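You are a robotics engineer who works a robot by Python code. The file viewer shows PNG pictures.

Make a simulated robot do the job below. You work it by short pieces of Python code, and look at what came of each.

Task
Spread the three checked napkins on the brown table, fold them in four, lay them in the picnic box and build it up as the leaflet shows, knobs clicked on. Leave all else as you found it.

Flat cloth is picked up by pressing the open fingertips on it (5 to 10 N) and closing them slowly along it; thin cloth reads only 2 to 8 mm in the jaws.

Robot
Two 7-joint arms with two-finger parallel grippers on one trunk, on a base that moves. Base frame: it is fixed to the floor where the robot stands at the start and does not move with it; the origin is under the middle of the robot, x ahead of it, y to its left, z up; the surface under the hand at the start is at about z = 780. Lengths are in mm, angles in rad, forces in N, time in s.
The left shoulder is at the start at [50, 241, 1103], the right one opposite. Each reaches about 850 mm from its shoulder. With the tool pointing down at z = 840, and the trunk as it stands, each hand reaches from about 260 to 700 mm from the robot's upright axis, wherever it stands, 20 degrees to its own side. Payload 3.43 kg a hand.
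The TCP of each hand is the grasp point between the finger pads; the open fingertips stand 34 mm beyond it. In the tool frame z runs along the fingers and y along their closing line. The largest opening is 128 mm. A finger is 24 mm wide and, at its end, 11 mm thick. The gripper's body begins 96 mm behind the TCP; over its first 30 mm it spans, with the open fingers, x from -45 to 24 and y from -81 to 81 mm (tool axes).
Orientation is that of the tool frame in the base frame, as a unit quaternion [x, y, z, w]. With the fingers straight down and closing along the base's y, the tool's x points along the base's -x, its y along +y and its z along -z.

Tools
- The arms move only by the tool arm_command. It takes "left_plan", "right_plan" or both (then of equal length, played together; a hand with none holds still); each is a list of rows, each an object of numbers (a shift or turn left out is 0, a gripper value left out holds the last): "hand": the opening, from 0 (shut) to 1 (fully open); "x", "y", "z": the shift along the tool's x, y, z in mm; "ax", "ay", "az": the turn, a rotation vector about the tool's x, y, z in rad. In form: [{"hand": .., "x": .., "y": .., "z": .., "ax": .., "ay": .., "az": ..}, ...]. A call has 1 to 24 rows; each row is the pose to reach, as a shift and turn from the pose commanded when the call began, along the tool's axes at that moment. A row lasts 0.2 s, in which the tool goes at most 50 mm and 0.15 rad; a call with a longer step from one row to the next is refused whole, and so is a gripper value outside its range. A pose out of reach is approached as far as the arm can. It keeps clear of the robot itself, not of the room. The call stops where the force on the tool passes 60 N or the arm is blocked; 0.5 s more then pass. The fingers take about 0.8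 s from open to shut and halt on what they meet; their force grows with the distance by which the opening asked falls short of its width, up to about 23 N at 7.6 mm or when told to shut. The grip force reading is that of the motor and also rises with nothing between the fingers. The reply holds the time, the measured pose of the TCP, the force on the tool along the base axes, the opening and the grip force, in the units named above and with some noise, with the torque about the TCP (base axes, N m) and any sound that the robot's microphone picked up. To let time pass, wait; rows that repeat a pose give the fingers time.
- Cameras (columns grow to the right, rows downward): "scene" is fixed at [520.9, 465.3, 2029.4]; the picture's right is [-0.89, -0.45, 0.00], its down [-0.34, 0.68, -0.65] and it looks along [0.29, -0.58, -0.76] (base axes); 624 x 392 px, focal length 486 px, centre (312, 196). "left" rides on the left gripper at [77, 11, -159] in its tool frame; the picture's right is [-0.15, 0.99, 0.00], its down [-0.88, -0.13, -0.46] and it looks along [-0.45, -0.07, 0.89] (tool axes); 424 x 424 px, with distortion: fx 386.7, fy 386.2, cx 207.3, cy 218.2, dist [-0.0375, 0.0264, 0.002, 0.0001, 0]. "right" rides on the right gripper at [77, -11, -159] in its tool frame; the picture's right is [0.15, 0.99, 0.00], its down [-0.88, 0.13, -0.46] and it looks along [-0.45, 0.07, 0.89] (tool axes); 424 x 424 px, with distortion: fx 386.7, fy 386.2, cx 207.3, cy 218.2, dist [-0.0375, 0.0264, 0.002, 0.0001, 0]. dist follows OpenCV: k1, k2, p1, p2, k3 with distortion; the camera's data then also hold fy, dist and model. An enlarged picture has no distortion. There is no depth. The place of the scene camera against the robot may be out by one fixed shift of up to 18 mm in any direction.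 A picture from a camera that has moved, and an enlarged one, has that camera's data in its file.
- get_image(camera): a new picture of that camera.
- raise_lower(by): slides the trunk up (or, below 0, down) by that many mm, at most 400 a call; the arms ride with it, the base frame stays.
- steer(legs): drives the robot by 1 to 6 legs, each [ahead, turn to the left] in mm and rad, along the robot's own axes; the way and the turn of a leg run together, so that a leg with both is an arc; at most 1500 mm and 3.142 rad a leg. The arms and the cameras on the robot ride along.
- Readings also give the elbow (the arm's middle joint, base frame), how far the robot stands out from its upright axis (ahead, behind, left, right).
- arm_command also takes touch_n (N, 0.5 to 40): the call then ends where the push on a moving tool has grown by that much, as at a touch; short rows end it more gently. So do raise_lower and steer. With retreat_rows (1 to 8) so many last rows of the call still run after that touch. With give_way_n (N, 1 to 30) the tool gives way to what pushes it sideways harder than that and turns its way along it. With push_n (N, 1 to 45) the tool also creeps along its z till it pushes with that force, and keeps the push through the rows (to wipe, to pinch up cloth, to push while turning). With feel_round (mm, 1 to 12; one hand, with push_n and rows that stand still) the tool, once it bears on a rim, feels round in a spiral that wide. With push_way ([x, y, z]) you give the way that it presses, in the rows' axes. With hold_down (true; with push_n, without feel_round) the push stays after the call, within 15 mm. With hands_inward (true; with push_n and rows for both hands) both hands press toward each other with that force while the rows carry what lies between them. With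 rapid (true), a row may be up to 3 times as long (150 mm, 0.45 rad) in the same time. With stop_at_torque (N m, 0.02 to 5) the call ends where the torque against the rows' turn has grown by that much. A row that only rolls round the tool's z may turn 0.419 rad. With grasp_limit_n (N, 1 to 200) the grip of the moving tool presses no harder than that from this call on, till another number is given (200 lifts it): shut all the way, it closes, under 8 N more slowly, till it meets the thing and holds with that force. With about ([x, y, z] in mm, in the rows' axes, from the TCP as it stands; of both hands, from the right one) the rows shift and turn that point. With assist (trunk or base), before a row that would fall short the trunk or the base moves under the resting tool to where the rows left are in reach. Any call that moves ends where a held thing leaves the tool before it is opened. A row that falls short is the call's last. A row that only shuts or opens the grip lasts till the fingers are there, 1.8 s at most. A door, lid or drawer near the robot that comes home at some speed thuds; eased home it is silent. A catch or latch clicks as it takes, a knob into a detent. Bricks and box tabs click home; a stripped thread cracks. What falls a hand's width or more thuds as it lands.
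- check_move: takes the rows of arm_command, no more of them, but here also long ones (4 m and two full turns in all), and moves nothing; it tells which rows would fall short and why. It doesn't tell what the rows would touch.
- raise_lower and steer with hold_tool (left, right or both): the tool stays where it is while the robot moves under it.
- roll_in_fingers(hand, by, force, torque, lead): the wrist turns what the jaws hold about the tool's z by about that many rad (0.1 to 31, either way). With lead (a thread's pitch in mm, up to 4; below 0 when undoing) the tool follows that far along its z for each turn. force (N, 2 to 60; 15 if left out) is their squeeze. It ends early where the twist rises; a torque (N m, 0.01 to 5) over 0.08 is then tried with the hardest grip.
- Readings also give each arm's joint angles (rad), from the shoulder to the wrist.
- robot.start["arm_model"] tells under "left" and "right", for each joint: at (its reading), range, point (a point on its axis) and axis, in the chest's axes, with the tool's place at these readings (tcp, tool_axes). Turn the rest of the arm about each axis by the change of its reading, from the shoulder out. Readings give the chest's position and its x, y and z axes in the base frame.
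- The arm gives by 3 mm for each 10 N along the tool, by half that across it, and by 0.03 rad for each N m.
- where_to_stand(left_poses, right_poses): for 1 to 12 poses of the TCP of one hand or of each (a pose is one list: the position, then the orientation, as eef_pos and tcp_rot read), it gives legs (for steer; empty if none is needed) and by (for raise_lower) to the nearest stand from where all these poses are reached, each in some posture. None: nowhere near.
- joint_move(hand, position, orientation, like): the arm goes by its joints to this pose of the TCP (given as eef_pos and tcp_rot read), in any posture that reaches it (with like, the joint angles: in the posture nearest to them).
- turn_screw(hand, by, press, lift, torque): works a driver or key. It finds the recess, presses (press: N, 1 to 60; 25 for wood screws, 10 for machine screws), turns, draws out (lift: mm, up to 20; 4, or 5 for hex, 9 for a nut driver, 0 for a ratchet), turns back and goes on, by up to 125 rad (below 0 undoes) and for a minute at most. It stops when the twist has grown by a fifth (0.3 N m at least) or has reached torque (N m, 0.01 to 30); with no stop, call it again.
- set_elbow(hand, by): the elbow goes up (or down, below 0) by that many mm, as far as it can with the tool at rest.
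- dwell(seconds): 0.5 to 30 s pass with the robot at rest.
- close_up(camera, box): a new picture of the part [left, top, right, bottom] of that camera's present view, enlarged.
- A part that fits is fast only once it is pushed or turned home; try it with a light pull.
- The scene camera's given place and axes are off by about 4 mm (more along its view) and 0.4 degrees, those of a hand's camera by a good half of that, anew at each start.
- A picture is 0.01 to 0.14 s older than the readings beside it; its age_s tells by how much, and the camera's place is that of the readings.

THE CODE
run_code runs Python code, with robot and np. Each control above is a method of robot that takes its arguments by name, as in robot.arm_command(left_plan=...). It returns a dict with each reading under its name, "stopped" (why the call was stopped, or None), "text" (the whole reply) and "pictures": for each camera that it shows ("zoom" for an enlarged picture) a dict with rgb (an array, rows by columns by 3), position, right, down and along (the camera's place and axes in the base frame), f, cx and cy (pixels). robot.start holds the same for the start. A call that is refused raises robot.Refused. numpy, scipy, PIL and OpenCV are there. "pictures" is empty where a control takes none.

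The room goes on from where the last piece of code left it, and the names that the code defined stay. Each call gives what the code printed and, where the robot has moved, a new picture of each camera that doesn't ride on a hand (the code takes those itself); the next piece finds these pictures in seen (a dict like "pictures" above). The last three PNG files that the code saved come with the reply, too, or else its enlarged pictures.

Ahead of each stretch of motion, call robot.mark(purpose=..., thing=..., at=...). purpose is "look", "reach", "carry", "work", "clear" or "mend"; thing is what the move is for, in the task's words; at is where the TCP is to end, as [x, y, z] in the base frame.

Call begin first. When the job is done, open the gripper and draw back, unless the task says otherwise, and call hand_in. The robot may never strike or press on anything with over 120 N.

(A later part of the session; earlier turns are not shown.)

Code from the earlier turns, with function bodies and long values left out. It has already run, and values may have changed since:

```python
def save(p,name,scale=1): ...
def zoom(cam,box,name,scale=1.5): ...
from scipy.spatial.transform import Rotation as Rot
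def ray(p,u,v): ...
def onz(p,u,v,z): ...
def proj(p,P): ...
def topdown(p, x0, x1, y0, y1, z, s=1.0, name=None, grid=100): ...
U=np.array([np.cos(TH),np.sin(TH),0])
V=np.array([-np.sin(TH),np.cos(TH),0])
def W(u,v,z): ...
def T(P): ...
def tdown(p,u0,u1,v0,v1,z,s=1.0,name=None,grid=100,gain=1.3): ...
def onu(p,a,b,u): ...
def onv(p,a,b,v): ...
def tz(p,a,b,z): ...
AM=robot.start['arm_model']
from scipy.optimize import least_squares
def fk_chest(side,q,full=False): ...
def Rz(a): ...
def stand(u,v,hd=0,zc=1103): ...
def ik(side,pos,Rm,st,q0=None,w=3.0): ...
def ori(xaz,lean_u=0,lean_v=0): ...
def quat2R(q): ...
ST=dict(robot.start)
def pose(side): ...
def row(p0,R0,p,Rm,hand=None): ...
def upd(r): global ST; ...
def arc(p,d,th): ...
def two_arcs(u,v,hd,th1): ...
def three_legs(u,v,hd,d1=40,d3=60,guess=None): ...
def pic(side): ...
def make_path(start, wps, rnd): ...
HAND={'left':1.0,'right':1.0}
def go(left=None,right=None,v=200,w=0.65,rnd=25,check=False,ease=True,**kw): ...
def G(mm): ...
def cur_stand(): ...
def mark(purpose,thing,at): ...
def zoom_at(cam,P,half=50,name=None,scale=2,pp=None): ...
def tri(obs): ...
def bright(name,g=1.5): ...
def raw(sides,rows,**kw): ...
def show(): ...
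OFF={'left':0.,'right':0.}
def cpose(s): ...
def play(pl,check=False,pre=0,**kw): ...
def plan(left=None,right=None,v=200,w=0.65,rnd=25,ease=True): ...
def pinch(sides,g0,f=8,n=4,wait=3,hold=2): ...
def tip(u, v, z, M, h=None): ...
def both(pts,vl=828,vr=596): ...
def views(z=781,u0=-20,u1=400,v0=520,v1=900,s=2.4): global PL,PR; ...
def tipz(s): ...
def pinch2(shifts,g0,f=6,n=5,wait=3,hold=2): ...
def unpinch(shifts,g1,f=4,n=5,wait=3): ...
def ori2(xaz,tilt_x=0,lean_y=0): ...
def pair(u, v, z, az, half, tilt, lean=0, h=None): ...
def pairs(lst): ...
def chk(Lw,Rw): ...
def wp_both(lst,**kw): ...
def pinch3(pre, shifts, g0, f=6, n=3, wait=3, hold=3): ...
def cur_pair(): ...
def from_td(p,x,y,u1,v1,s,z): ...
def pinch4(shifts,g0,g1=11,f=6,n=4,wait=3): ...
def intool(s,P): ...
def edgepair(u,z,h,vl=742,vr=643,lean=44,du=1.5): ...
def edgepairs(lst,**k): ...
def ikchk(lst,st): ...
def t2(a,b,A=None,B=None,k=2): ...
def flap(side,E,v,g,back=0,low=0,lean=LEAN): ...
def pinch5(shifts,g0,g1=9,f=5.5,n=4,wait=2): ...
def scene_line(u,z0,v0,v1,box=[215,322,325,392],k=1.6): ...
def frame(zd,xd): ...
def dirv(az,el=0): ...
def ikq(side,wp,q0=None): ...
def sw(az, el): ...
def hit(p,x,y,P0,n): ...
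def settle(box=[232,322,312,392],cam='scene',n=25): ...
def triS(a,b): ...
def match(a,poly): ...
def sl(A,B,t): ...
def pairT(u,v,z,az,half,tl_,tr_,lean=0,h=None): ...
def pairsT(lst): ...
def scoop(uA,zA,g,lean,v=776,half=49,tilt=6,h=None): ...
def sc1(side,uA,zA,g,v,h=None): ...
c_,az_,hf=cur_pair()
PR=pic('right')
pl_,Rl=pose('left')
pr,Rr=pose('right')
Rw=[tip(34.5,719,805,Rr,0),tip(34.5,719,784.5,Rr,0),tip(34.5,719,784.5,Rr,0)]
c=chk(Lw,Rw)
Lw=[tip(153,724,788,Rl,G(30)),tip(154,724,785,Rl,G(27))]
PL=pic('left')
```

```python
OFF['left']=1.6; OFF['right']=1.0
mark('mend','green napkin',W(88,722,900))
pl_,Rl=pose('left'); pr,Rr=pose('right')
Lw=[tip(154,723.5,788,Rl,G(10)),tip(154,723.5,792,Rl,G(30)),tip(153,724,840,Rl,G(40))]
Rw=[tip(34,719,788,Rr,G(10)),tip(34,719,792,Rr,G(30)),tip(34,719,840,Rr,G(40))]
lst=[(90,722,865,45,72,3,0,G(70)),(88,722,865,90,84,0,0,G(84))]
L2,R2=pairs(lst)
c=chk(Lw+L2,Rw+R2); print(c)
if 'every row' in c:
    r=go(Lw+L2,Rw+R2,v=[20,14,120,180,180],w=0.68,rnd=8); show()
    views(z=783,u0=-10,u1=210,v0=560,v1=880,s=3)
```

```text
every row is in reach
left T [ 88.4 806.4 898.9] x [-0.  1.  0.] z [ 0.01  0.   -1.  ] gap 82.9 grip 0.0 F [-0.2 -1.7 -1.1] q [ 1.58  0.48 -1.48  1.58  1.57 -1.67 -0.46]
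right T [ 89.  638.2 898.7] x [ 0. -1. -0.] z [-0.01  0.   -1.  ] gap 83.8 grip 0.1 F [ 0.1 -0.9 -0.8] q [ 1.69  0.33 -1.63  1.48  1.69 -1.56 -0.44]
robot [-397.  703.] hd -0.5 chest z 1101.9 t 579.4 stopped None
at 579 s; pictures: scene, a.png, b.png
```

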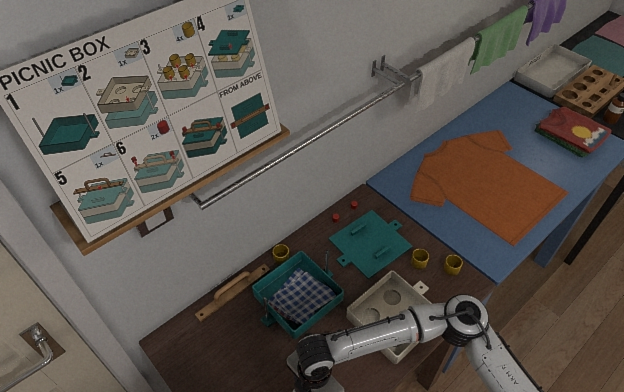

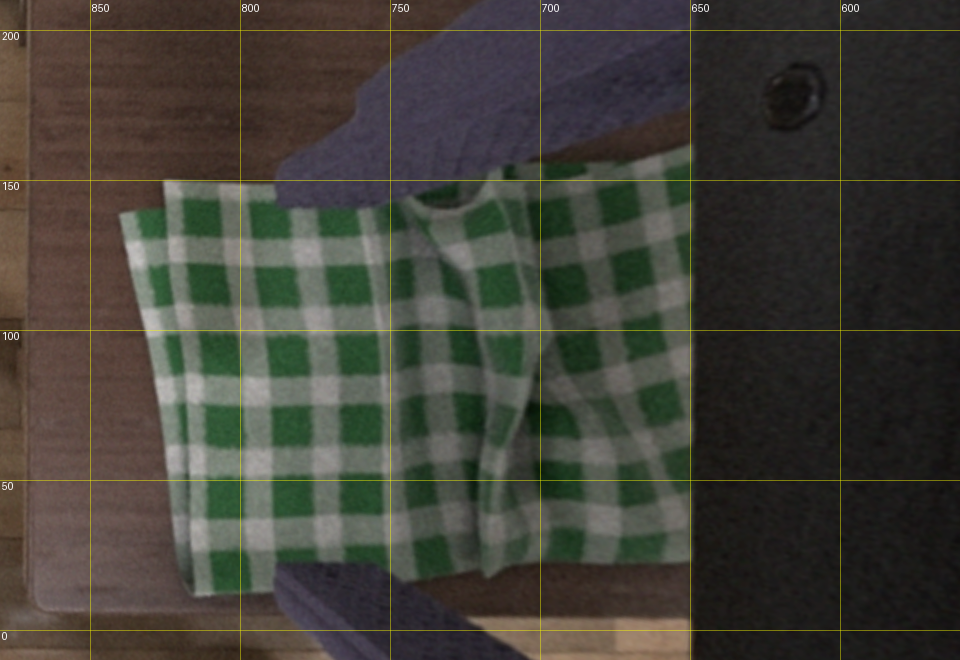

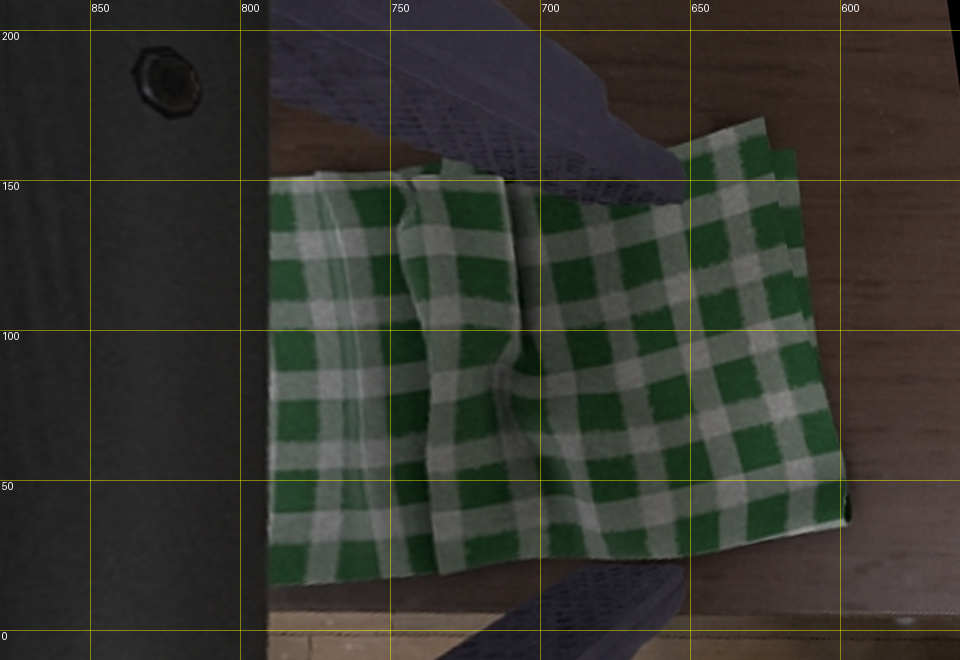

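```python
Lw=[tip(80,804.5,800,ori(95.5),G(84)),tip(80,804.5,786,ori(95.5),G(84))]
Rw=[tip(99.5,629,800,ori(-76.7),G(84)),tip(99.5,629,786,ori(-76.7),G(84))]
r=go(Lw,Rw,v=[130,60],rnd=8)
mark('mend','green napkin',W(89,722,817))
Lw=[tip(89,845.5,786,ori(94.3),G(84))]; Rw=[tip(88,597.5,786,ori(-84.5),G(84))]
r=play(plan(Lw,Rw,v=35),pre=3,push_n=6); show()
OFF['left']=OFF['right']=2.4
views(z=783,u0=-10,u1=210,v0=560,v1=880,s=3)
```

```text
left T [ 88.7 843.4 816.5] x [-0.08  1.   -0.01] z [ 0.   -0.01 -1.  ] gap 83.0 grip 0.1 F [-0.4 -5.4  5.4] q [ 1.44  0.58 -1.54  1.62  1.46 -1.52 -0.45]
right T [ 88.4 599.5 816.2] x [ 0.09 -1.   -0.  ] z [ 0.  0. -1.] gap 83.5 grip 0.1 F [-0.4  1.8  6.8] q [ 1.56  0.44 -1.71  1.54  1.56 -1.42 -0.56]
robot [-397.  703.] hd -0.5 chest z 1102.2 t 583.6 stopped None
at 584 s; pictures: scene, a.png, b.png
```

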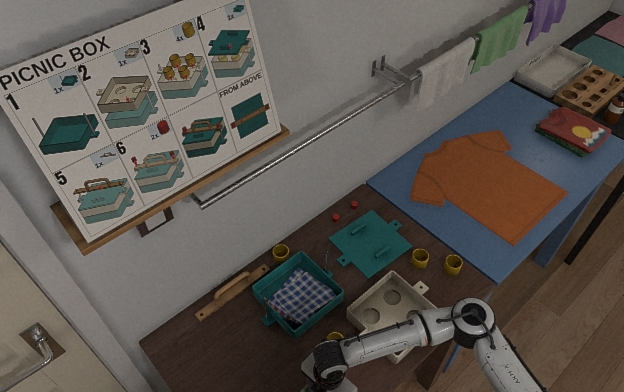

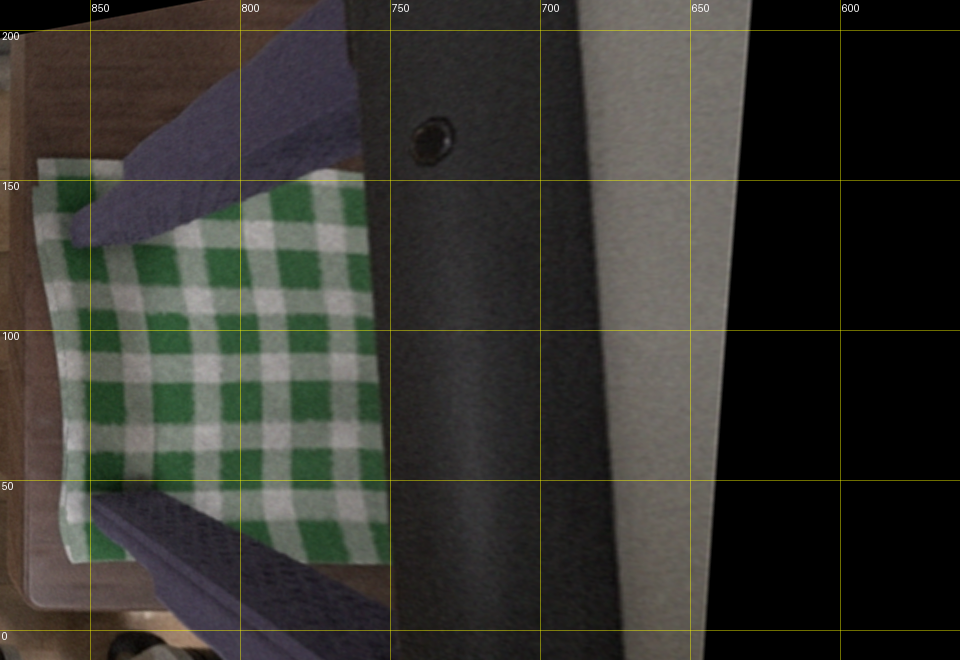

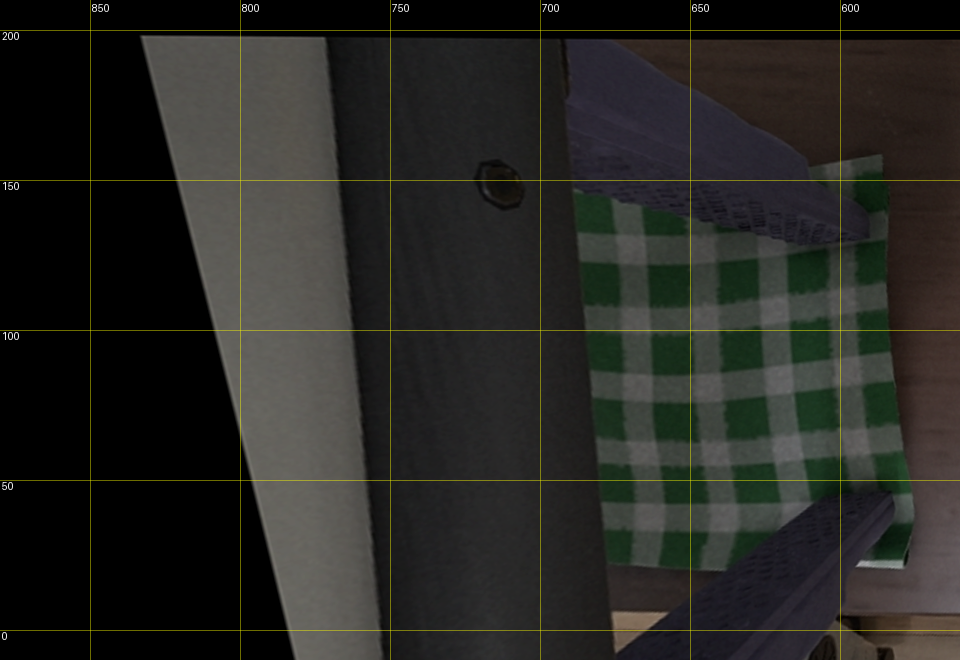

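```python
show()
print(OFF,HAND)
```

```text
left T [ 88.7 843.4 816.5] x [-0.08  1.   -0.01] z [ 0.   -0.01 -1.  ] gap 83.0 grip 0.1 F [-0.4 -5.4  5.4] q [ 1.44  0.58 -1.54  1.62  1.46 -1.52 -0.45]
right T [ 88.4 599.5 816.2] x [ 0.09 -1.   -0.  ] z [ 0.  0. -1.] gap 83.5 grip 0.1 F [-0.4  1.8  6.8] q [ 1.56  0.44 -1.71  1.54  1.56 -1.42 -0.56]
robot [-397.  703.] hd -0.5 chest z 1102.2 t 583.6 stopped None
{'left': 2.4, 'right': 2.4} {'left': 0.65625, 'right': 0.65625}
at 584 s; pictures: none, as the robot has not moved
```

```python
PL=pic('left'); PR=pic('right'); PS=pic('scene')
save(PL,'a.png',2); save(PR,'b.png',2); save(PS,'c.png',2)
```

```text
at 584 s; pictures: a.png, b.png, c.png
```

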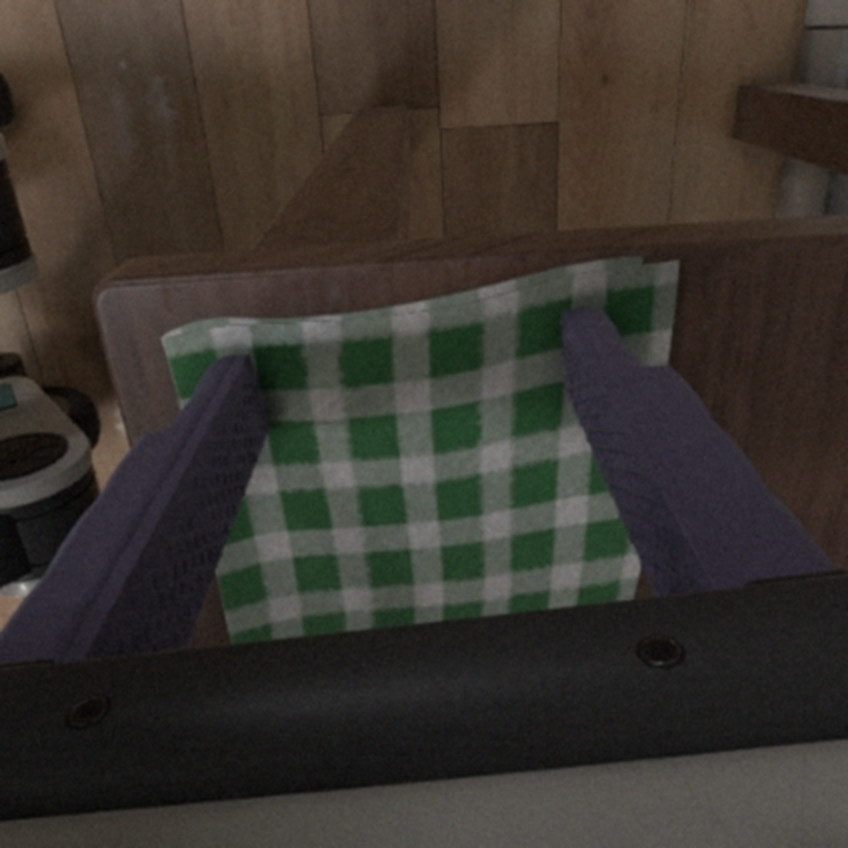

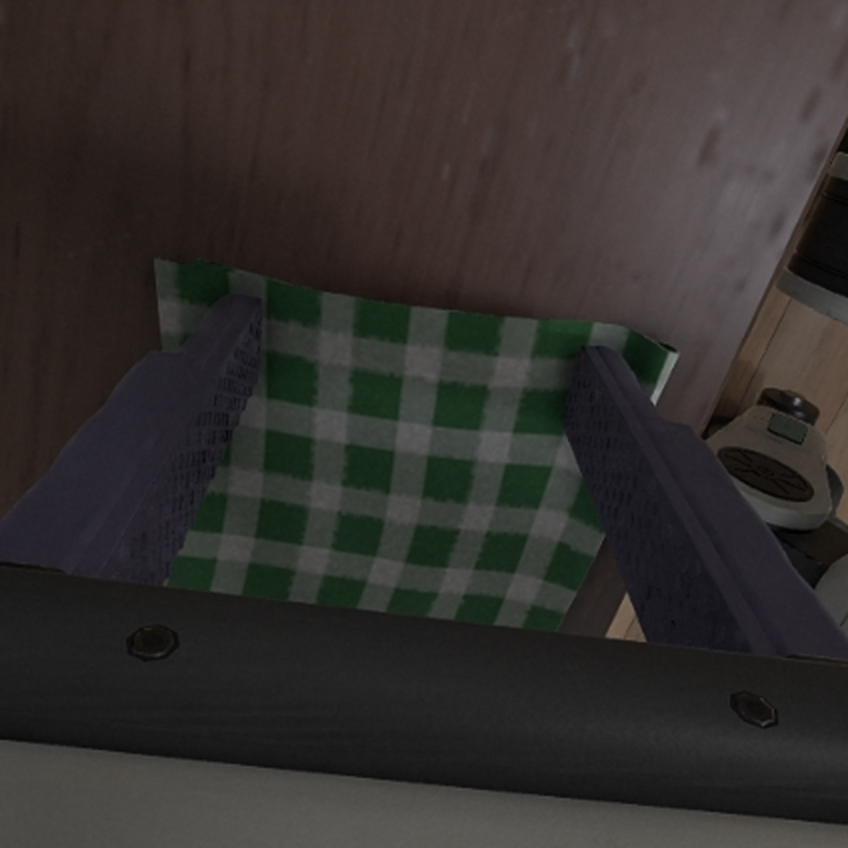

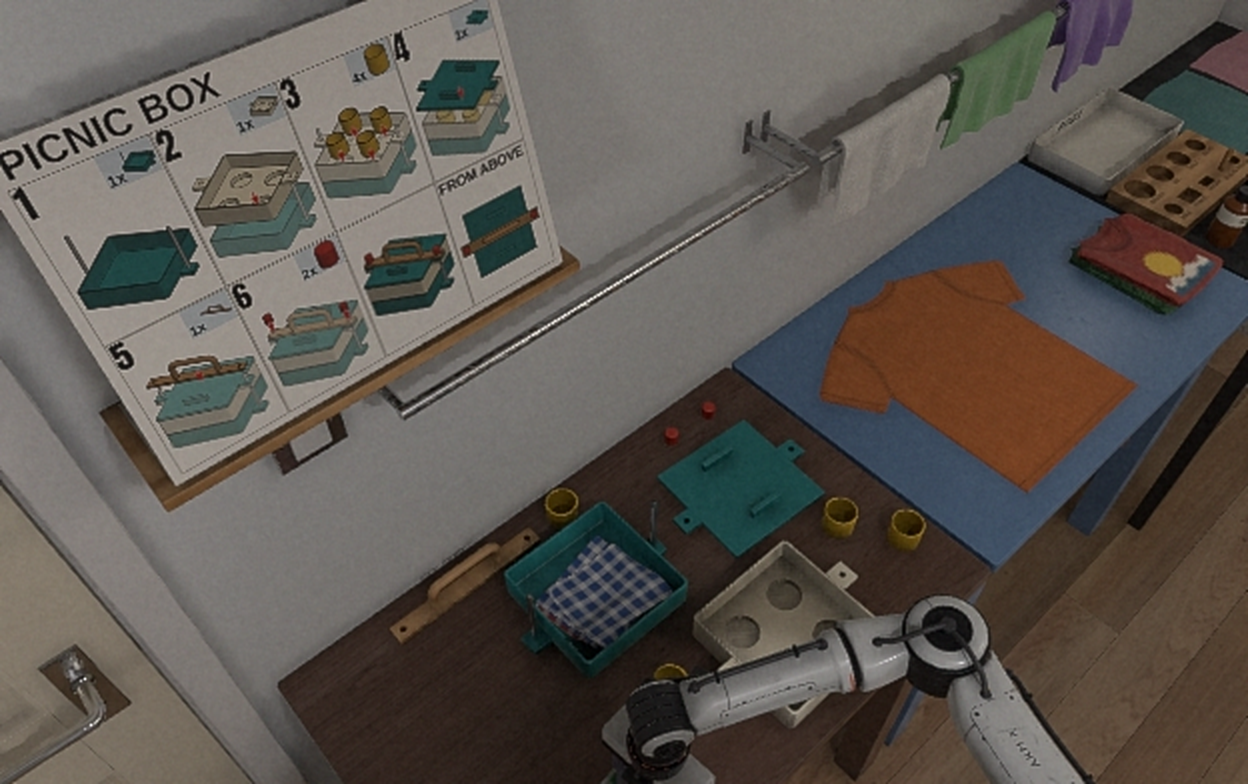

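```python
views(782,-30,230,740,920,4)
for n,(x,y) in dict(nearcorner=(165,335),a=(225,318),b=(330,315),c=(450,297),d=(560,268),topcorner=(640,257),botcorner=(680,262)).items(): print(n,tz(PL,x/2,y/2,783).round(1))
for x,y in [(110,290),(300,277),(500,260),(800,240)]: print('edge top',tz(PL,x/2,y/2,780).round(1))
for x,y in [(135,258),(300,250),(500,238),(800,220)]: print('edge bottom',tz(PL,x/2,y/2,756).round(1))
for n,(x,y) in dict(far=(155,258),a=(200,260),b=(320,290),c=(450,312),d=(600,322),near=(678,348)).items(): print(n,tz(PR,x/2,y/2,783).round(1))
print(AM['left']['range'],AM['right']['range'])
print(ST.keys())
```

```text
nearcorner [ 23.8 856.6 783. ]
a [ 40.5 860.1 783. ]
b [ 67.9 858.9 783. ]
c [ 99.2 861.6 783. ]
d [127.4 867.3 783. ]
topcorner [147.5 868.9 783. ]
botcorner [157.7 866.9 783. ]
edge top [ 11.  868.9 780. ]
edge top [ 61.  868.7 780. ]
edge top [112.5 869.6 780. ]
edge top [188.9 869.9 780. ]
edge bottom [ 10.4 871.1 756. ]
edge bottom [ 58.  869.9 756. ]
edge bottom [115.  869.4 756. ]
edge bottom [199.7 869.2 756. ]
far [158.3 586.2 783. ]
a [147.1 584.1 783. ]
b [116.3 584.7 783. ]
c [ 82.5 582.6 783. ]
d [ 43.8 575.9 783. ]
near [ 21.2 577.8 783. ]
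[[-1.15192, 2.96706], [-0.40143, 2.56563], [-2.56563, 2.56563], [0.03491, 2.51327], [-2.86234, 2.86234], [-2.00713, 2.00713], [-3.00197, 3.00197]] [[-1.15192, 2.96706], [-0.40143, 2.56563], [-2.56563, 2.56563], [0.03491, 2.51327], [-2.86234, 2.86234], [-2.00713, 2.00713], [-3.00197, 3.00197]]
dict_keys(['stopped', 'text', 'time', 'left_eef_pos', 'left_tcp_rot', 'left_wrist_force', 'left_ft_torque', 'left_finger_gap', 'left_grasp_force', 'left_joint angles', 'left_elbow', 'right_eef_pos', 'right_tcp_rot', 'right_wrist_force', 'right_ft_torque', 'right_finger_gap', 'right_grasp_force', 'right_joint angles', 'right_elbow', 'trunk travel left (down, up)', 'robot x, y, heading', 'stands out', 'chest position', 'chest axes', 'pictures', 'arm_model', "left joints allow a turn about the tool's z of", "right joints allow a turn about the tool's z of", 'left_mean force', 'right_mean force', 'stopped in row 6 (left hand)', 'right hand out of reach, approached as far as the arm can', 'left_still pressing with', 'stops so far', 'stopped in leg 3'])
at 584 s; pictures: a.png, b.png
```

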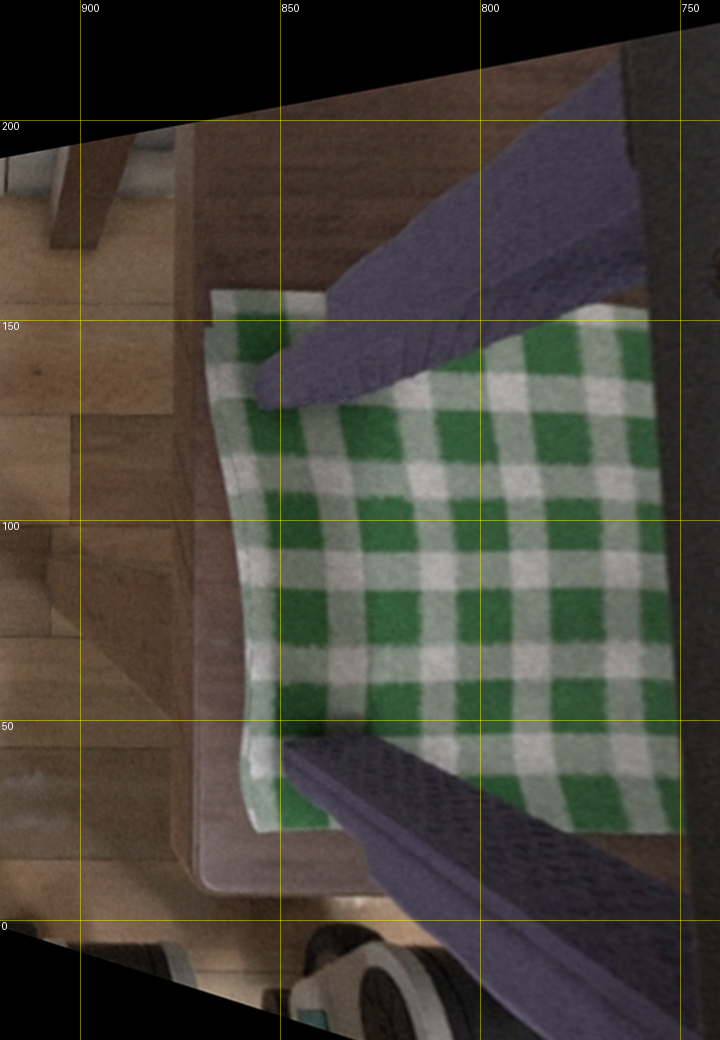

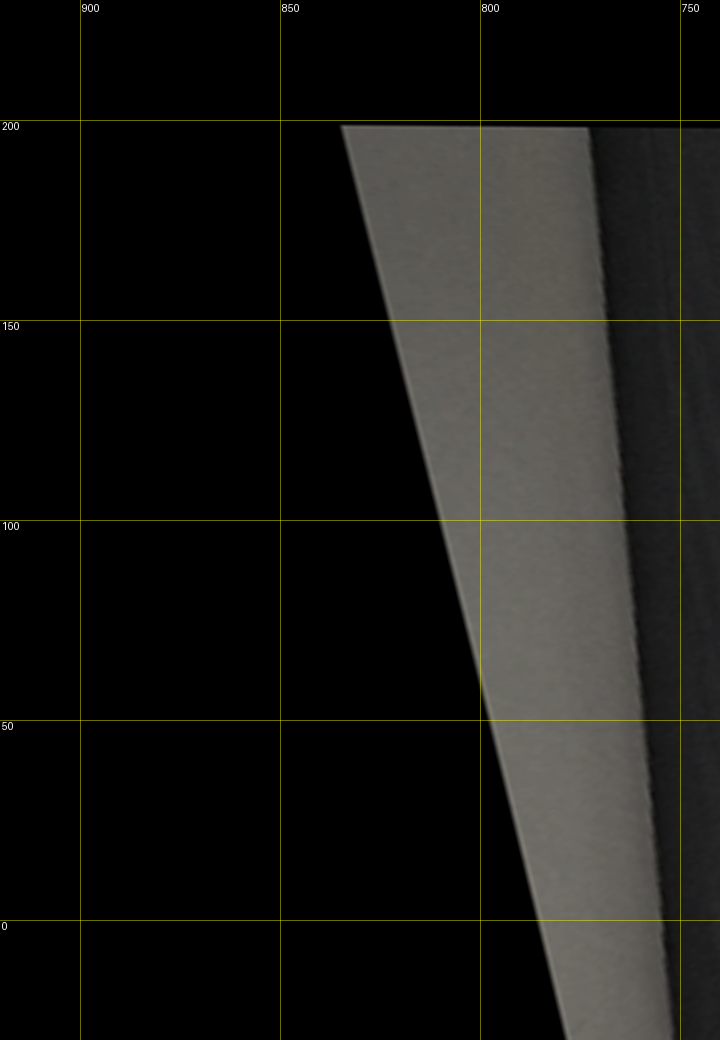

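```python
print(ST['stands out'])
def scoopL(uA,zA,g,lean=45,uc=88,half=52,tilt=6,h=None,az=0):
    l=np.radians(lean); return (uc,873-(uA+np.cos(l)*g/2),zA+np.sin(l)*g/2,az,half,tilt,tilt,lean,G(g) if h is None else h)
keys=[scoopL(-38,778,96),scoopL(-32,738,96),scoopL(0.5,783.5,9),(88,895,930,0,52,6,6,10,0),(88,830,870,0,52,6,6,-15,0),(88,770,795,0,52,6,6,-35,0),(88,740,815,0,52,6,6,-35,0)]
res=[]
for u_ in (-380,-320,-260):
  for v_ in (850,950,1050,1150):
    for hd in (0,-15,-30,-45,-60):
        if np.hypot(30-u_,max(0,v_-852))<325: continue
        s_=stand(u_,v_,hd); worst=0; marg=9; qs={'left':ST['left_joint angles'],'right':ST['right_joint angles']}
        for k_ in keys:
            wl,wr=pairT(*k_)
            for sd,w_ in (('left',wl),('right',wr)):
                q,e_,pts=ik(sd,w_[0],w_[1],s_,q0=qs[sd]); qs[sd]=q
                rng=np.array(AM[sd]['range']); m_=np.minimum(q-rng[:,0],rng[:,1]-q).min()
                worst=max(worst,e_); marg=min(marg,m_)
        res.append((round(worst,1),round(marg,2),u_,v_,hd))
for r_ in sorted(res,key=lambda r:(r[0]>2,-r[1]))[:25]: print(r_)
```

```text
[560.0, 280.0, 460.0, 420.0]
(np.float64(111.6), np.float64(0.05), -380, 850, 0)
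(np.float64(108.7), np.float64(0.05), -380, 850, -15)
(np.float64(171.0), np.float64(0.05), -380, 850, -30)
(np.float64(221.9), np.float64(0.05), -380, 850, -45)
(np.float64(259.9), np.float64(0.05), -380, 850, -60)
(np.float64(183.1), np.float64(0.05), -380, 950, 0)
(np.float64(111.7), np.float64(0.05), -380, 950, -15)
(np.float64(96.9), np.float64(0.05), -380, 950, -30)
(np.float64(154.1), np.float64(0.05), -380, 950, -45)
(np.float64(193.0), np.float64(0.05), -380, 950, -60)
(np.float64(256.4), np.float64(0.05), -380, 1050, 0)
(np.float64(184.6), np.float64(0.05), -380, 1050, -15)
(np.float64(119.4), np.float64(0.05), -380, 1050, -30)
(np.float64(86.5), np.float64(0.05), -380, 1050, -45)
(np.float64(141.6), np.float64(0.05), -380, 1050, -60)
(np.float64(330.9), np.float64(0.05), -380, 1150, 0)
(np.float64(258.8), np.float64(0.05), -380, 1150, -15)
(np.float64(192.0), np.float64(0.05), -380, 1150, -30)
(np.float64(137.6), np.float64(0.05), -380, 1150, -45)
(np.float64(89.3), np.float64(0.05), -380, 1150, -60)
(np.float64(90.9), np.float64(0.05), -320, 850, 0)
(np.float64(103.5), np.float64(0.05), -320, 850, -15)
(np.float64(160.9), np.float64(0.05), -320, 850, -30)
(np.float64(208.8), np.float64(0.05), -320, 850, -45)
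(np.float64(215.6), np.float64(0.05), -320, 850, -60)
at 584 s; pictures: none, as the robot has not moved
```

```python
print(ST['trunk travel left (down, up)'])
def ev(u_,v_,hd,zc,keys,verb=False):
    s_=stand(u_,v_,hd,zc); out=[]; qs={'left':ST['left_joint angles'],'right':ST['right_joint angles']}
    for k_ in keys:
        wl,wr=pairT(*k_); o_=[]
        for sd,w_ in (('left',wl),('right',wr)):
            q,e_,pts=ik(sd,w_[0],w_[1],s_,q0=qs[sd]); qs[sd]=q
            rng=np.array(AM[sd]['range']); m_=np.minimum(q-rng[:,0],rng[:,1]-q).min()
            o_+=[round(float(e_)),round(float(m_),2)]
            if verb: print(sd,round(e_),q.round(2),'sh',pts[1].round(),'el',pts[3].round(),'wr',pts[5].round(),'d',round(np.linalg.norm(pts[5]-pts[1])))
        out.append(o_)
    return out
ev(-260,1050,-45,1103,keys,True)
for a in [(-260,1050,-45,1050),(-200,1120,-50,1103),(-150,1150,-60,1103),(-80,1200,-75,1103)]: print(a,ev(*a,keys))
```

```text
[-273.0, 128.0]
left 0 [ 1.27  1.42 -1.67  2.35  1.18 -0.54 -1.38] sh [ -54. 1185. 1103.] el [ 205. 1355. 1081.] wr [ 168. 1067. 1002.] d 271
right 52 [ 1.52 -0.35 -1.82  1.73  1.16 -1.96  1.22] sh [-395.  844. 1103.] el [-106.  732. 1085.] wr [ -12. 1009. 1017.] d 426
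left 0 [ 1.17  1.35 -1.7   2.28  1.02 -0.46 -1.3 ] sh [ -54. 1185. 1103.] el [ 213. 1339. 1066.] wr [ 168. 1061.  962.] d 291
right 47 [ 1.38 -0.35 -1.88  1.67  1.02 -1.96  1.19] sh [-395.  844. 1103.] el [-110.  735. 1044.] wr [ -10. 1010.  974.] d 439
left 0 [ 1.2   1.36 -1.68  2.3   1.07 -0.49 -1.32] sh [ -54. 1185. 1103.] el [ 212. 1341. 1070.] wr [ 168. 1059.  977.] d 285
right 46 [ 1.44 -0.35 -1.86  1.69  1.07 -1.96  1.2 ] sh [-395.  844. 1103.] el [-108.  733. 1060.] wr [  -9. 1009.  989.] d 434
left 0 [ 1.78  0.97 -1.5   2.08  1.84 -1.52 -1.23] sh [ -54. 1185. 1103.] el [ 251. 1226. 1144.] wr [ 168.  942. 1194.] d 342
right 0 [ 1.58 -0.19 -1.29  1.74  1.45 -1.96  1.08] sh [-395.  844. 1103.] el [-128.  686. 1112.] wr [   8.  942. 1194.] d 424
left 0 [ 1.69  0.41 -1.66  1.47  1.85 -1.77 -1.28] sh [ -54. 1185. 1103.] el [ 226. 1055. 1136.] wr [ 168.  761. 1129.] d 480
right 0 [ 1.28  0.22 -1.16  1.79  1.48 -1.7   0.73] sh [-395.  844. 1103.] el [-222.  599. 1021.] wr [   8.  761. 1129.] d 412
left 5 [ 1.5  -0.35 -2.48  0.19  2.36 -1.96 -1.85] sh [ -54. 1185. 1103.] el [  64.  900. 1067.] wr [ 166.  622. 1017.] d 611
right 0 [ 1.02  0.39 -1.06  1.51  1.62 -1.57  0.24] sh [-395.  844. 1103.] el [-287.  591.  959.] wr [   8.  616. 1015.] d 471
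left 26 [ 1.55 -0.35 -2.36  0.22  2.28 -1.96 -1.82] sh [ -54. 1185. 1103.] el [  63.  898. 1082.] wr [ 158.  616. 1043.] d 611
right 0 [ 1.07  0.41 -1.03  1.45  1.66 -1.63  0.19] sh [-395.  844. 1103.] el [-286.  584.  973.] wr [   8.  586. 1035.] d 483
(-260, 1050, -45, 1050) [[0, 0.11, 51, 0.05], [0, 0.15, 48, 0.05], [0, 0.14, 47, 0.05], [0, 0.38, 0, 0.05], [0, 0.16, 0, 0.27], [5, 0.05, 0, 0.39], [27, 0.05, 0, 0.33]]
(-200, 1120, -50, 1103) [[0, 0.08, 6, 0.05], [0, 0.16, 2, 0.05], [0, 0.14, 1, 0.05], [0, 0.43, 0, 0.1], [0, 0.18, 0, 0.33], [28, 0.05, 0, 0.4], [50, 0.05, 0, 0.33]]
(-150, 1150, -60, 1103) [[30, 0.05, 0, 0.05], [6, 0.05, 0, 0.05], [13, 0.05, 0, 0.06], [0, 0.31, 0, 0.14], [0, 0.43, 0, 0.32], [10, 0.05, 0, 0.32], [32, 0.05, 0, 0.26]]
(-80, 1200, -75, 1103) [[61, 0.05, 0, 0.05], [32, 0.05, 0, 0.12], [40, 0.05, 0, 0.1], [0, 0.22, 0, 0.12], [0, 0.44, 0, 0.22], [0, 0.06, 0, 0.16], [17, 0.05, 0, 0.11]]
at 584 s; pictures: none, as the robot has not moved
```

```python
keys=[scoopL(-38,778,96),scoopL(-32,738,96),scoopL(0.5,783.5,9),(88,895,930,0,52,6,6,15,0),(88,830,870,0,52,6,6,-5,0),(88,770,795,0,52,6,6,-22,0),(88,745,815,0,52,6,6,-18,0)]
def ikm(side,pos,Rm,st_,q0):
    # IK that maximises the margin to the joint limits
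    c,Rc=st_; p=Rc.T@(np.asarray(pos)-c); Rg=Rc.T@Rm; rng=np.array(AM[side]['range']); q0=np.array(q0)
    def f(q):
        a,b=fk_chest(side,q); m_=np.minimum(q-rng[:,0],rng[:,1]-q)
        return np.r_[a-p,300*Rot.from_matrix(b@Rg.T).as_rotvec(),0.2*(q-q0),6*np.maximum(0,0.45-m_)]
    s=least_squares(f,np.clip(q0,rng[:,0]+.06,rng[:,1]-.06),bounds=(rng[:,0]+.01,rng[:,1]-.01),max_nfev=40)
    q=s.x; return q,np.linalg.norm(s.fun[:6]),np.minimum(q-rng[:,0],rng[:,1]-q).min()
def ev2(u_,v_,hd,zc,keys):
    s_=stand(u_,v_,hd,zc); out=[]; qs={'left':[1.27,1.42,-1.67,2.35,1.18,-0.54,-1.38],'right':[1.52,-0.2,-1.82,1.73,1.16,-1.8,1.22]}
    for k_ in keys:
        wl,wr=pairT(*k_); o_=[]
        for sd,w_ in (('left',wl),('right',wr)):
            q,e_,m_=ikm(sd,w_[0],w_[1],s_,qs[sd]); qs[sd]=q
            o_.append(round(float(m_-max(0,e_-1)/200),2))
        out.append(o_)
    return np.array(out)
res=[]
import time; t0=time.time()
k3=[keys[0],keys[1],keys[5],keys[6]]
for u_,v_,hd in [(-200,1130,-50),(-200,1160,-55),(-200,1190,-60),(-160,1190,-60),(-160,1220,-65),(-160,1250,-70),(-120,1260,-70),(-120,1290,-75),(-60,1300,-80),(-230,1170,-55),(-200,1220,-65),(-200,1250,-70)]:
    for zc in (1103,1200):
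        o=ev2(u_,v_,hd,zc,k3); print(u_,v_,hd,zc,o.min(),o.tolist())
print(time.time()-t0)
```

```text
-200 1130 -50 1103 0.01 [[0.1, 0.01], [0.18, 0.01], [0.18, 0.67], [0.14, 0.62]]
-200 1130 -50 1200 0.01 [[0.29, 0.01], [0.41, 0.07], [0.04, 0.76], [0.02, 0.73]]
-200 1160 -55 1103 0.01 [[0.11, 0.01], [0.19, 0.03], [0.18, 0.62], [0.11, 0.58]]
-200 1160 -55 1200 0.04 [[0.3, 0.04], [0.42, 0.1], [0.06, 0.66], [0.05, 0.64]]
-200 1190 -60 1103 0.05 [[0.12, 0.05], [0.21, 0.07], [0.13, 0.52], [0.08, 0.5]]
-200 1190 -60 1200 0.02 [[0.31, 0.08], [0.43, 0.14], [0.03, 0.57], [0.02, 0.56]]
-160 1190 -60 1103 0.06 [[0.06, 0.09], [0.15, 0.1], [0.18, 0.6], [0.11, 0.58]]
-160 1190 -60 1200 0.06 [[0.26, 0.12], [0.38, 0.18], [0.06, 0.64], [0.06, 0.62]]
-160 1220 -65 1103 0.08 [[0.08, 0.13], [0.16, 0.15], [0.12, 0.5], [0.08, 0.49]]
-160 1220 -65 1200 0.02 [[0.27, 0.16], [0.39, 0.21], [0.02, 0.55], [0.02, 0.55]]
-160 1250 -70 1103 0.04 [[0.1, 0.16], [0.19, 0.18], [0.06, 0.37], [0.04, 0.36]]
-160 1250 -70 1200 -0.02 [[0.29, 0.2], [0.41, 0.26], [-0.01, 0.23], [-0.02, 0.25]]
-120 1260 -70 1103 0.01 [[0.1, 0.25], [0.18, 0.26], [0.03, 0.45], [0.01, 0.45]]
-120 1260 -70 1200 -0.04 [[0.29, 0.27], [0.41, 0.31], [-0.03, 0.44], [-0.04, 0.45]]
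-120 1290 -75 1103 -0.02 [[0.12, 0.28], [0.21, 0.3], [-0.0, 0.09], [-0.02, 0.07]]
-120 1290 -75 1200 -0.07 [[0.31, 0.32], [0.43, 0.36], [-0.07, 0.01], [-0.07, 0.01]]
-60 1300 -80 1103 0.03 [[0.08, 0.38], [0.16, 0.39], [0.05, 0.1], [0.03, 0.07]]
-60 1300 -80 1200 -0.02 [[0.27, 0.4], [0.39, 0.43], [-0.02, 0.02], [-0.02, 0.01]]
-230 1170 -55 1103 0.01 [[0.2, 0.01], [0.28, 0.03], [0.06, 0.53], [0.04, 0.5]]
-230 1170 -55 1200 -0.02 [[0.38, 0.04], [0.5, 0.09], [-0.01, 0.61], [-0.02, 0.58]]
-200 1220 -65 1103 0.04 [[0.14, 0.08], [0.22, 0.1], [0.07, 0.45], [0.04, 0.45]]
-200 1220 -65 1200 -0.01 [[0.33, 0.12], [0.44, 0.18], [-0.01, 0.37], [-0.01, 0.38]]
-200 1250 -70 1103 0.01 [[0.16, 0.1], [0.24, 0.12], [0.03, 0.07], [0.01, 0.05]]
-200 1250 -70 1200 -0.04 [[0.34, 0.15], [0.46, 0.23], [-0.04, -0.0], [-0.04, 0.01]]
8.15408205986023
at 584 s; pictures: none, as the robot has not moved
```

```python
mark('mend','green napkin',W(89,812,818))
Lw=[tip(89,843,792,ori(94.6),G(84)),tip(89,816,792,ori(94.6),G(84)),tip(89,812,784,ori(94.6),G(84))]
Rw=[tip(88,599.5,792,ori(-84.5),G(84)),tip(84,603,815,ori(-86),G(84)),tip(80,606,830,ori(-88),G(84))]
r=go(Lw,Rw,v=90,rnd=5)
mark('work','green napkin',W(89,841,816))
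p0,R0=pose('left'); tgt=tip(89,841,tipz('left'),ori(89.6))
rows=[{'z':0.0}]*3
full=row(p0,R0,tgt[0],tgt[1])
for k in (0.1,0.28,0.5,0.72,0.9,1.0,1.0):
    rows=rows+[{a:(b*k if a!='z' else 0.0) for a,b in full.items()}]
r=raw(['left'],rows,push_n=6); OFF['left']=2.4
show(); PL=pic('left'); save(PL,'a.png',2); PR=pic('right'); save(PR,'b.png',2)
```

```text
left T [ 89.5 839.8 816.2] x [ 0.01  1.   -0.01] z [ 0.   -0.01 -1.  ] gap 82.9 grip 0.0 F [ 0.9 -2.2  4.6] q [ 1.43  0.57 -1.53  1.61  1.45 -1.53 -0.53]
right T [ 79.1 604.7 862.8] x [ 0.04 -1.    0.01] z [ 0.   -0.01 -1.  ] gap 83.8 grip 0.0 F [ 0.  -0.9 -0.6] q [ 1.63  0.44 -1.66  1.59  1.62 -1.51 -0.47]
robot [-397.  703.] hd -0.5 chest z 1102.1 t 587.1 stopped None
at 587 s; pictures: scene, a.png, b.png
```

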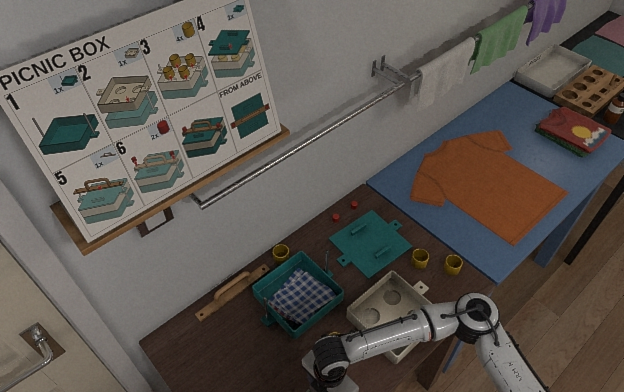

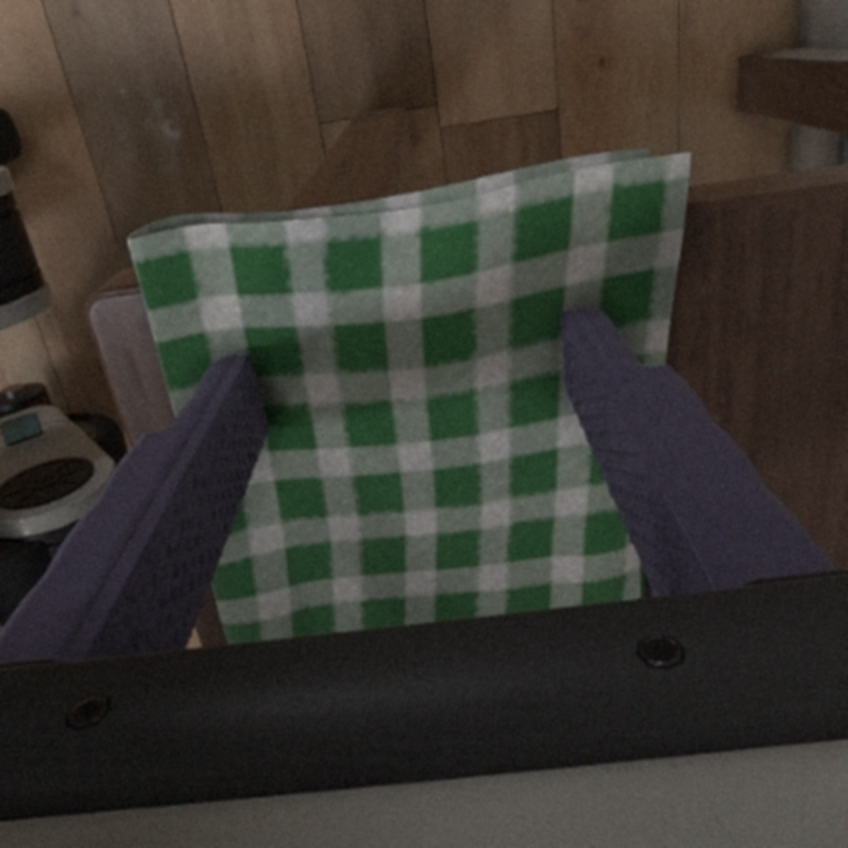

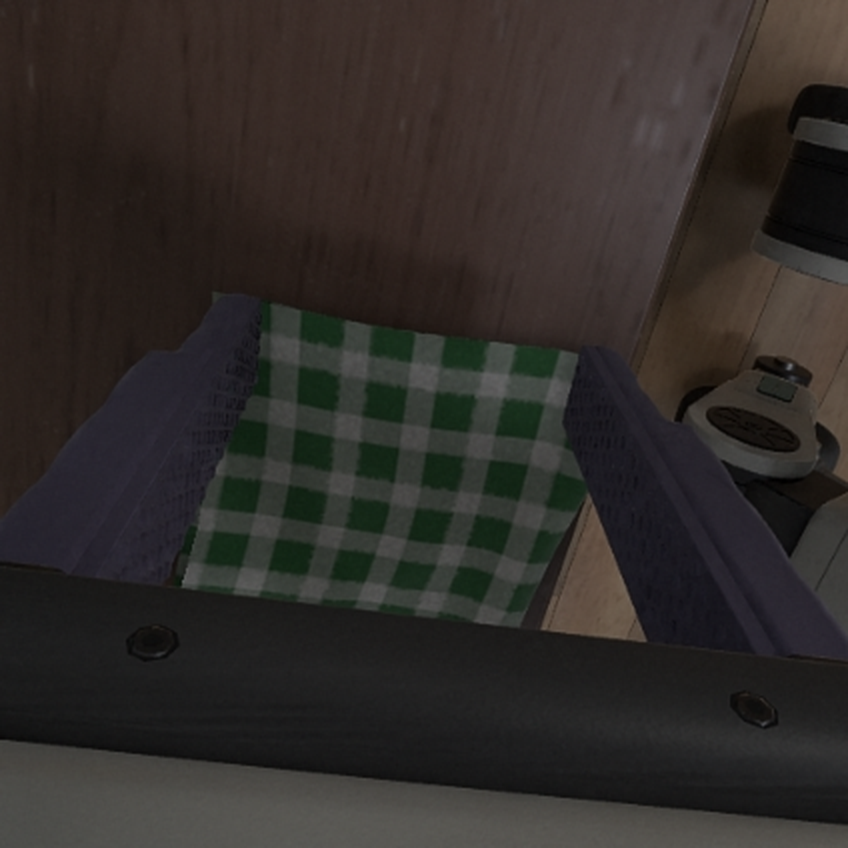

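```python
for n,(x,y) in dict(nearcorner=(128,238),a=(200,217),b=(320,212),c=(450,190),d=(560,162),topcorner=(648,152),botcorner=(690,153),near2=(175,410),near3=(228,638),far2=(668,365),far3=(640,595)).items(): print(n,tz(PL,x/2,y/2,782).round(1))
for n,(x,y) in dict(far=(213,292),a=(270,303),b=(350,320),c=(450,338),d=(578,350),ne=(585,500),ne2=(520,625),fe=(183,585),fe2=(215,480)).items(): print(n,tz(PR,x/2,y/2,782).round(1))
keys=[scoopL(-38,778,96),scoopL(-32,738,96),scoopL(0.5,783.5,9),(88,885,930,0,52,6,6,15,0),(88,775,795,0,52,6,6,-14,0),(88,750,815,0,52,6,6,-12,0)]
for u_,v_,hd in [(-160,1220,-65),(-130,1240,-68),(-130,1220,-66),(-100,1240,-70),(-100,1260,-72),(-70,1270,-75),(-70,1250,-73)]:
    for zc in (1103,1150,1190):
        o=ev2(u_,v_,hd,zc,keys); print(u_,v_,hd,zc,o.min(),o.tolist())
```

```text
nearcorner [ 24.1 884.9 782. ]
a [ 43.3 887.  782. ]
b [ 72.8 883.5 782. ]
c [105.1 883.8 782. ]
d [132.  886.3 782. ]
topcorner [153.  885.4 782. ]
botcorner [162.9 883.7 782. ]
near2 [ 21.9 837.  782. ]
near3 [ 14.7 754.7 782. ]
far2 [157.2 829.4 782. ]
far3 [148.  751.6 782. ]
far [142.9 609.5 782. ]
a [124.6 609.8 782. ]
b [ 98.5 610.8 782. ]
c [ 65.4 610.9 782. ]
d [ 23.  607.2 782. ]
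ne [  4.4 662.7 782. ]
ne2 [ 13.4 723.6 782. ]
fe [146.3 728.3 782. ]
fe2 [137.3 678.9 782. ]
-160 1220 -65 1103 0.08 [[0.08, 0.13], [0.16, 0.15], [0.14, 0.15], [0.44, 0.45], [0.45, 0.57], [0.41, 0.54]]
-160 1220 -65 1150 0.13 [[0.16, 0.13], [0.26, 0.17], [0.24, 0.16], [0.41, 0.45], [0.45, 0.6], [0.41, 0.57]]
-160 1220 -65 1190 0.15 [[0.25, 0.15], [0.37, 0.2], [0.33, 0.19], [0.4, 0.47], [0.45, 0.63], [0.38, 0.61]]
-130 1240 -68 1103 0.07 [[0.07, 0.2], [0.15, 0.21], [0.13, 0.21], [0.44, 0.45], [0.45, 0.54], [0.39, 0.5]]
-130 1240 -68 1150 0.15 [[0.15, 0.2], [0.26, 0.23], [0.23, 0.23], [0.41, 0.45], [0.45, 0.57], [0.38, 0.54]]
-130 1240 -68 1190 0.22 [[0.24, 0.22], [0.36, 0.27], [0.32, 0.26], [0.4, 0.47], [0.43, 0.61], [0.34, 0.59]]
-130 1220 -66 1103 0.03 [[0.03, 0.15], [0.12, 0.17], [0.1, 0.17], [0.4, 0.45], [0.45, 0.58], [0.43, 0.54]]
-130 1220 -66 1150 0.12 [[0.12, 0.16], [0.22, 0.2], [0.19, 0.19], [0.36, 0.49], [0.45, 0.64], [0.43, 0.6]]
-130 1220 -66 1190 0.18 [[0.21, 0.18], [0.33, 0.22], [0.29, 0.23], [0.35, 0.49], [0.45, 0.66], [0.4, 0.63]]
-100 1240 -70 1103 0.02 [[0.02, 0.22], [0.11, 0.23], [0.09, 0.24], [0.39, 0.45], [0.45, 0.53], [0.44, 0.5]]
-100 1240 -70 1150 0.11 [[0.11, 0.22], [0.22, 0.27], [0.19, 0.26], [0.36, 0.48], [0.45, 0.6], [0.44, 0.57]]
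-100 1240 -70 1190 0.2 [[0.2, 0.25], [0.32, 0.25], [0.28, 0.26], [0.35, 0.47], [0.45, 0.62], [0.41, 0.6]]
-100 1260 -72 1103 0.06 [[0.06, 0.26], [0.15, 0.28], [0.12, 0.28], [0.44, 0.45], [0.45, 0.49], [0.4, 0.47]]
-100 1260 -72 1150 0.14 [[0.14, 0.26], [0.25, 0.3], [0.22, 0.29], [0.4, 0.45], [0.45, 0.53], [0.39, 0.51]]
-100 1260 -72 1190 0.23 [[0.23, 0.29], [0.35, 0.3], [0.32, 0.31], [0.39, 0.51], [0.44, 0.58], [0.35, 0.56]]
-70 1270 -75 1103 0.05 [[0.05, 0.32], [0.13, 0.33], [0.11, 0.33], [0.42, 0.48], [0.45, 0.49], [0.42, 0.46]]
-70 1270 -75 1150 0.13 [[0.13, 0.32], [0.24, 0.33], [0.21, 0.34], [0.39, 0.46], [0.45, 0.51], [0.42, 0.49]]
-70 1270 -75 1190 0.22 [[0.22, 0.32], [0.34, 0.33], [0.3, 0.33], [0.38, 0.49], [0.45, 0.55], [0.38, 0.53]]
-70 1250 -73 1103 0.01 [[0.01, 0.27], [0.1, 0.29], [0.08, 0.29], [0.38, 0.45], [0.45, 0.51], [0.45, 0.48]]
-70 1250 -73 1150 0.1 [[0.1, 0.27], [0.2, 0.28], [0.17, 0.3], [0.34, 0.44], [0.45, 0.58], [0.45, 0.55]]
-70 1250 -73 1190 0.19 [[0.19, 0.27], [0.31, 0.27], [0.27, 0.28], [0.34, 0.43], [0.45, 0.61], [0.43, 0.58]]
at 587 s; pictures: none, as the robot has not moved
```

```python
mark('work','green napkin',W(89,845,816))
p0,R0=pose('left'); d=R0.T@(V*5.5)
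r=raw(['left'],[dict(x=float(d[0]*k),y=float(d[1]*k)) for k in (0.5,1,1)],push_n=5.5); OFF['left']=2.2
PL=pic('left')
mark('clear','green napkin',W(89,845,902))
r=upd(robot.raise_lower(by=88)); OFF['left']=0
show()
PL2=pic('left'); PR2=pic('right'); save(PL2,'a.png',2); save(PR2,'b.png',2)
SG=(-105,1255,-71.5)
def rel(wp,goal):  # the waypoint as it must be now, so that it is wp after the drive to goal
    c1,R1=stand(*goal,zc=0); x,y,h_=ST['robot x, y, heading']; c0=np.array([x,y,0.]); R0=Rz(h_)
    return (c0+R0@R1.T@(wp[0]-c1),R0@R1.T@wp[1],wp[2])
pre=pairT(92,945,865,0,52,6,6,42,G(96))
Lw=[rel(pre[0],SG)]; Rw=[rel(pre[1],SG)]
print(T(Lw[0][0]),T(Rw[0][0])); print(chk(Lw,Rw))
print(three_legs(*SG,d1=60,d3=60))
print('door handle',onu(PS,35,335,520),onu(PS,45,355,490))
```

```text
left T [ 89.2 846.3 900.2] x [ 0.01  1.   -0.  ] z [-0.01 -0.   -1.  ] gap 82.9 grip 0.0 F [ 0.6 -1.4 -0.9] q [ 1.43  0.58 -1.54  1.61  1.46 -1.53 -0.54]
right T [ 79.5 604.4 950.3] x [ 0.04 -1.    0.01] z [-0.   -0.01 -1.  ] gap 83.8 grip 0.0 F [ 0.8 -0.4 -1. ] q [ 1.64  0.44 -1.67  1.59  1.64 -1.51 -0.48]
robot [-397.  703.] hd -0.5 chest z 1187.2 t 589.6 stopped None
[-43.11 847.82 890.13] [-79.36 742.79 890.13]
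left hand would fall short: row 1 (row 1: joint 4 at its end (1 is at the shoulder); short by 19.0 mm and 0.105 rad; the last pose is in reach with the trunk moved by -300.0 mm; with assist the robot looks for a place from which the rows are in reach)
right hand would fall short: row 1 (row 1: the arm would meet the robot's body; short by 6.0 mm and 0.017 rad; the last pose is in reach with the trunk moved by -250.0 mm; with assist the robot looks for a place from which the rows are in reach)
[[60.0, 1.214789371146272], [558.26396507928, 0.0], [60.0, -2.453218929241027]]
door handle [ 520.   1021.1  1090.03] [ 490.   1028.11 1053.58]
at 590 s; pictures: scene, a.png, b.png
```

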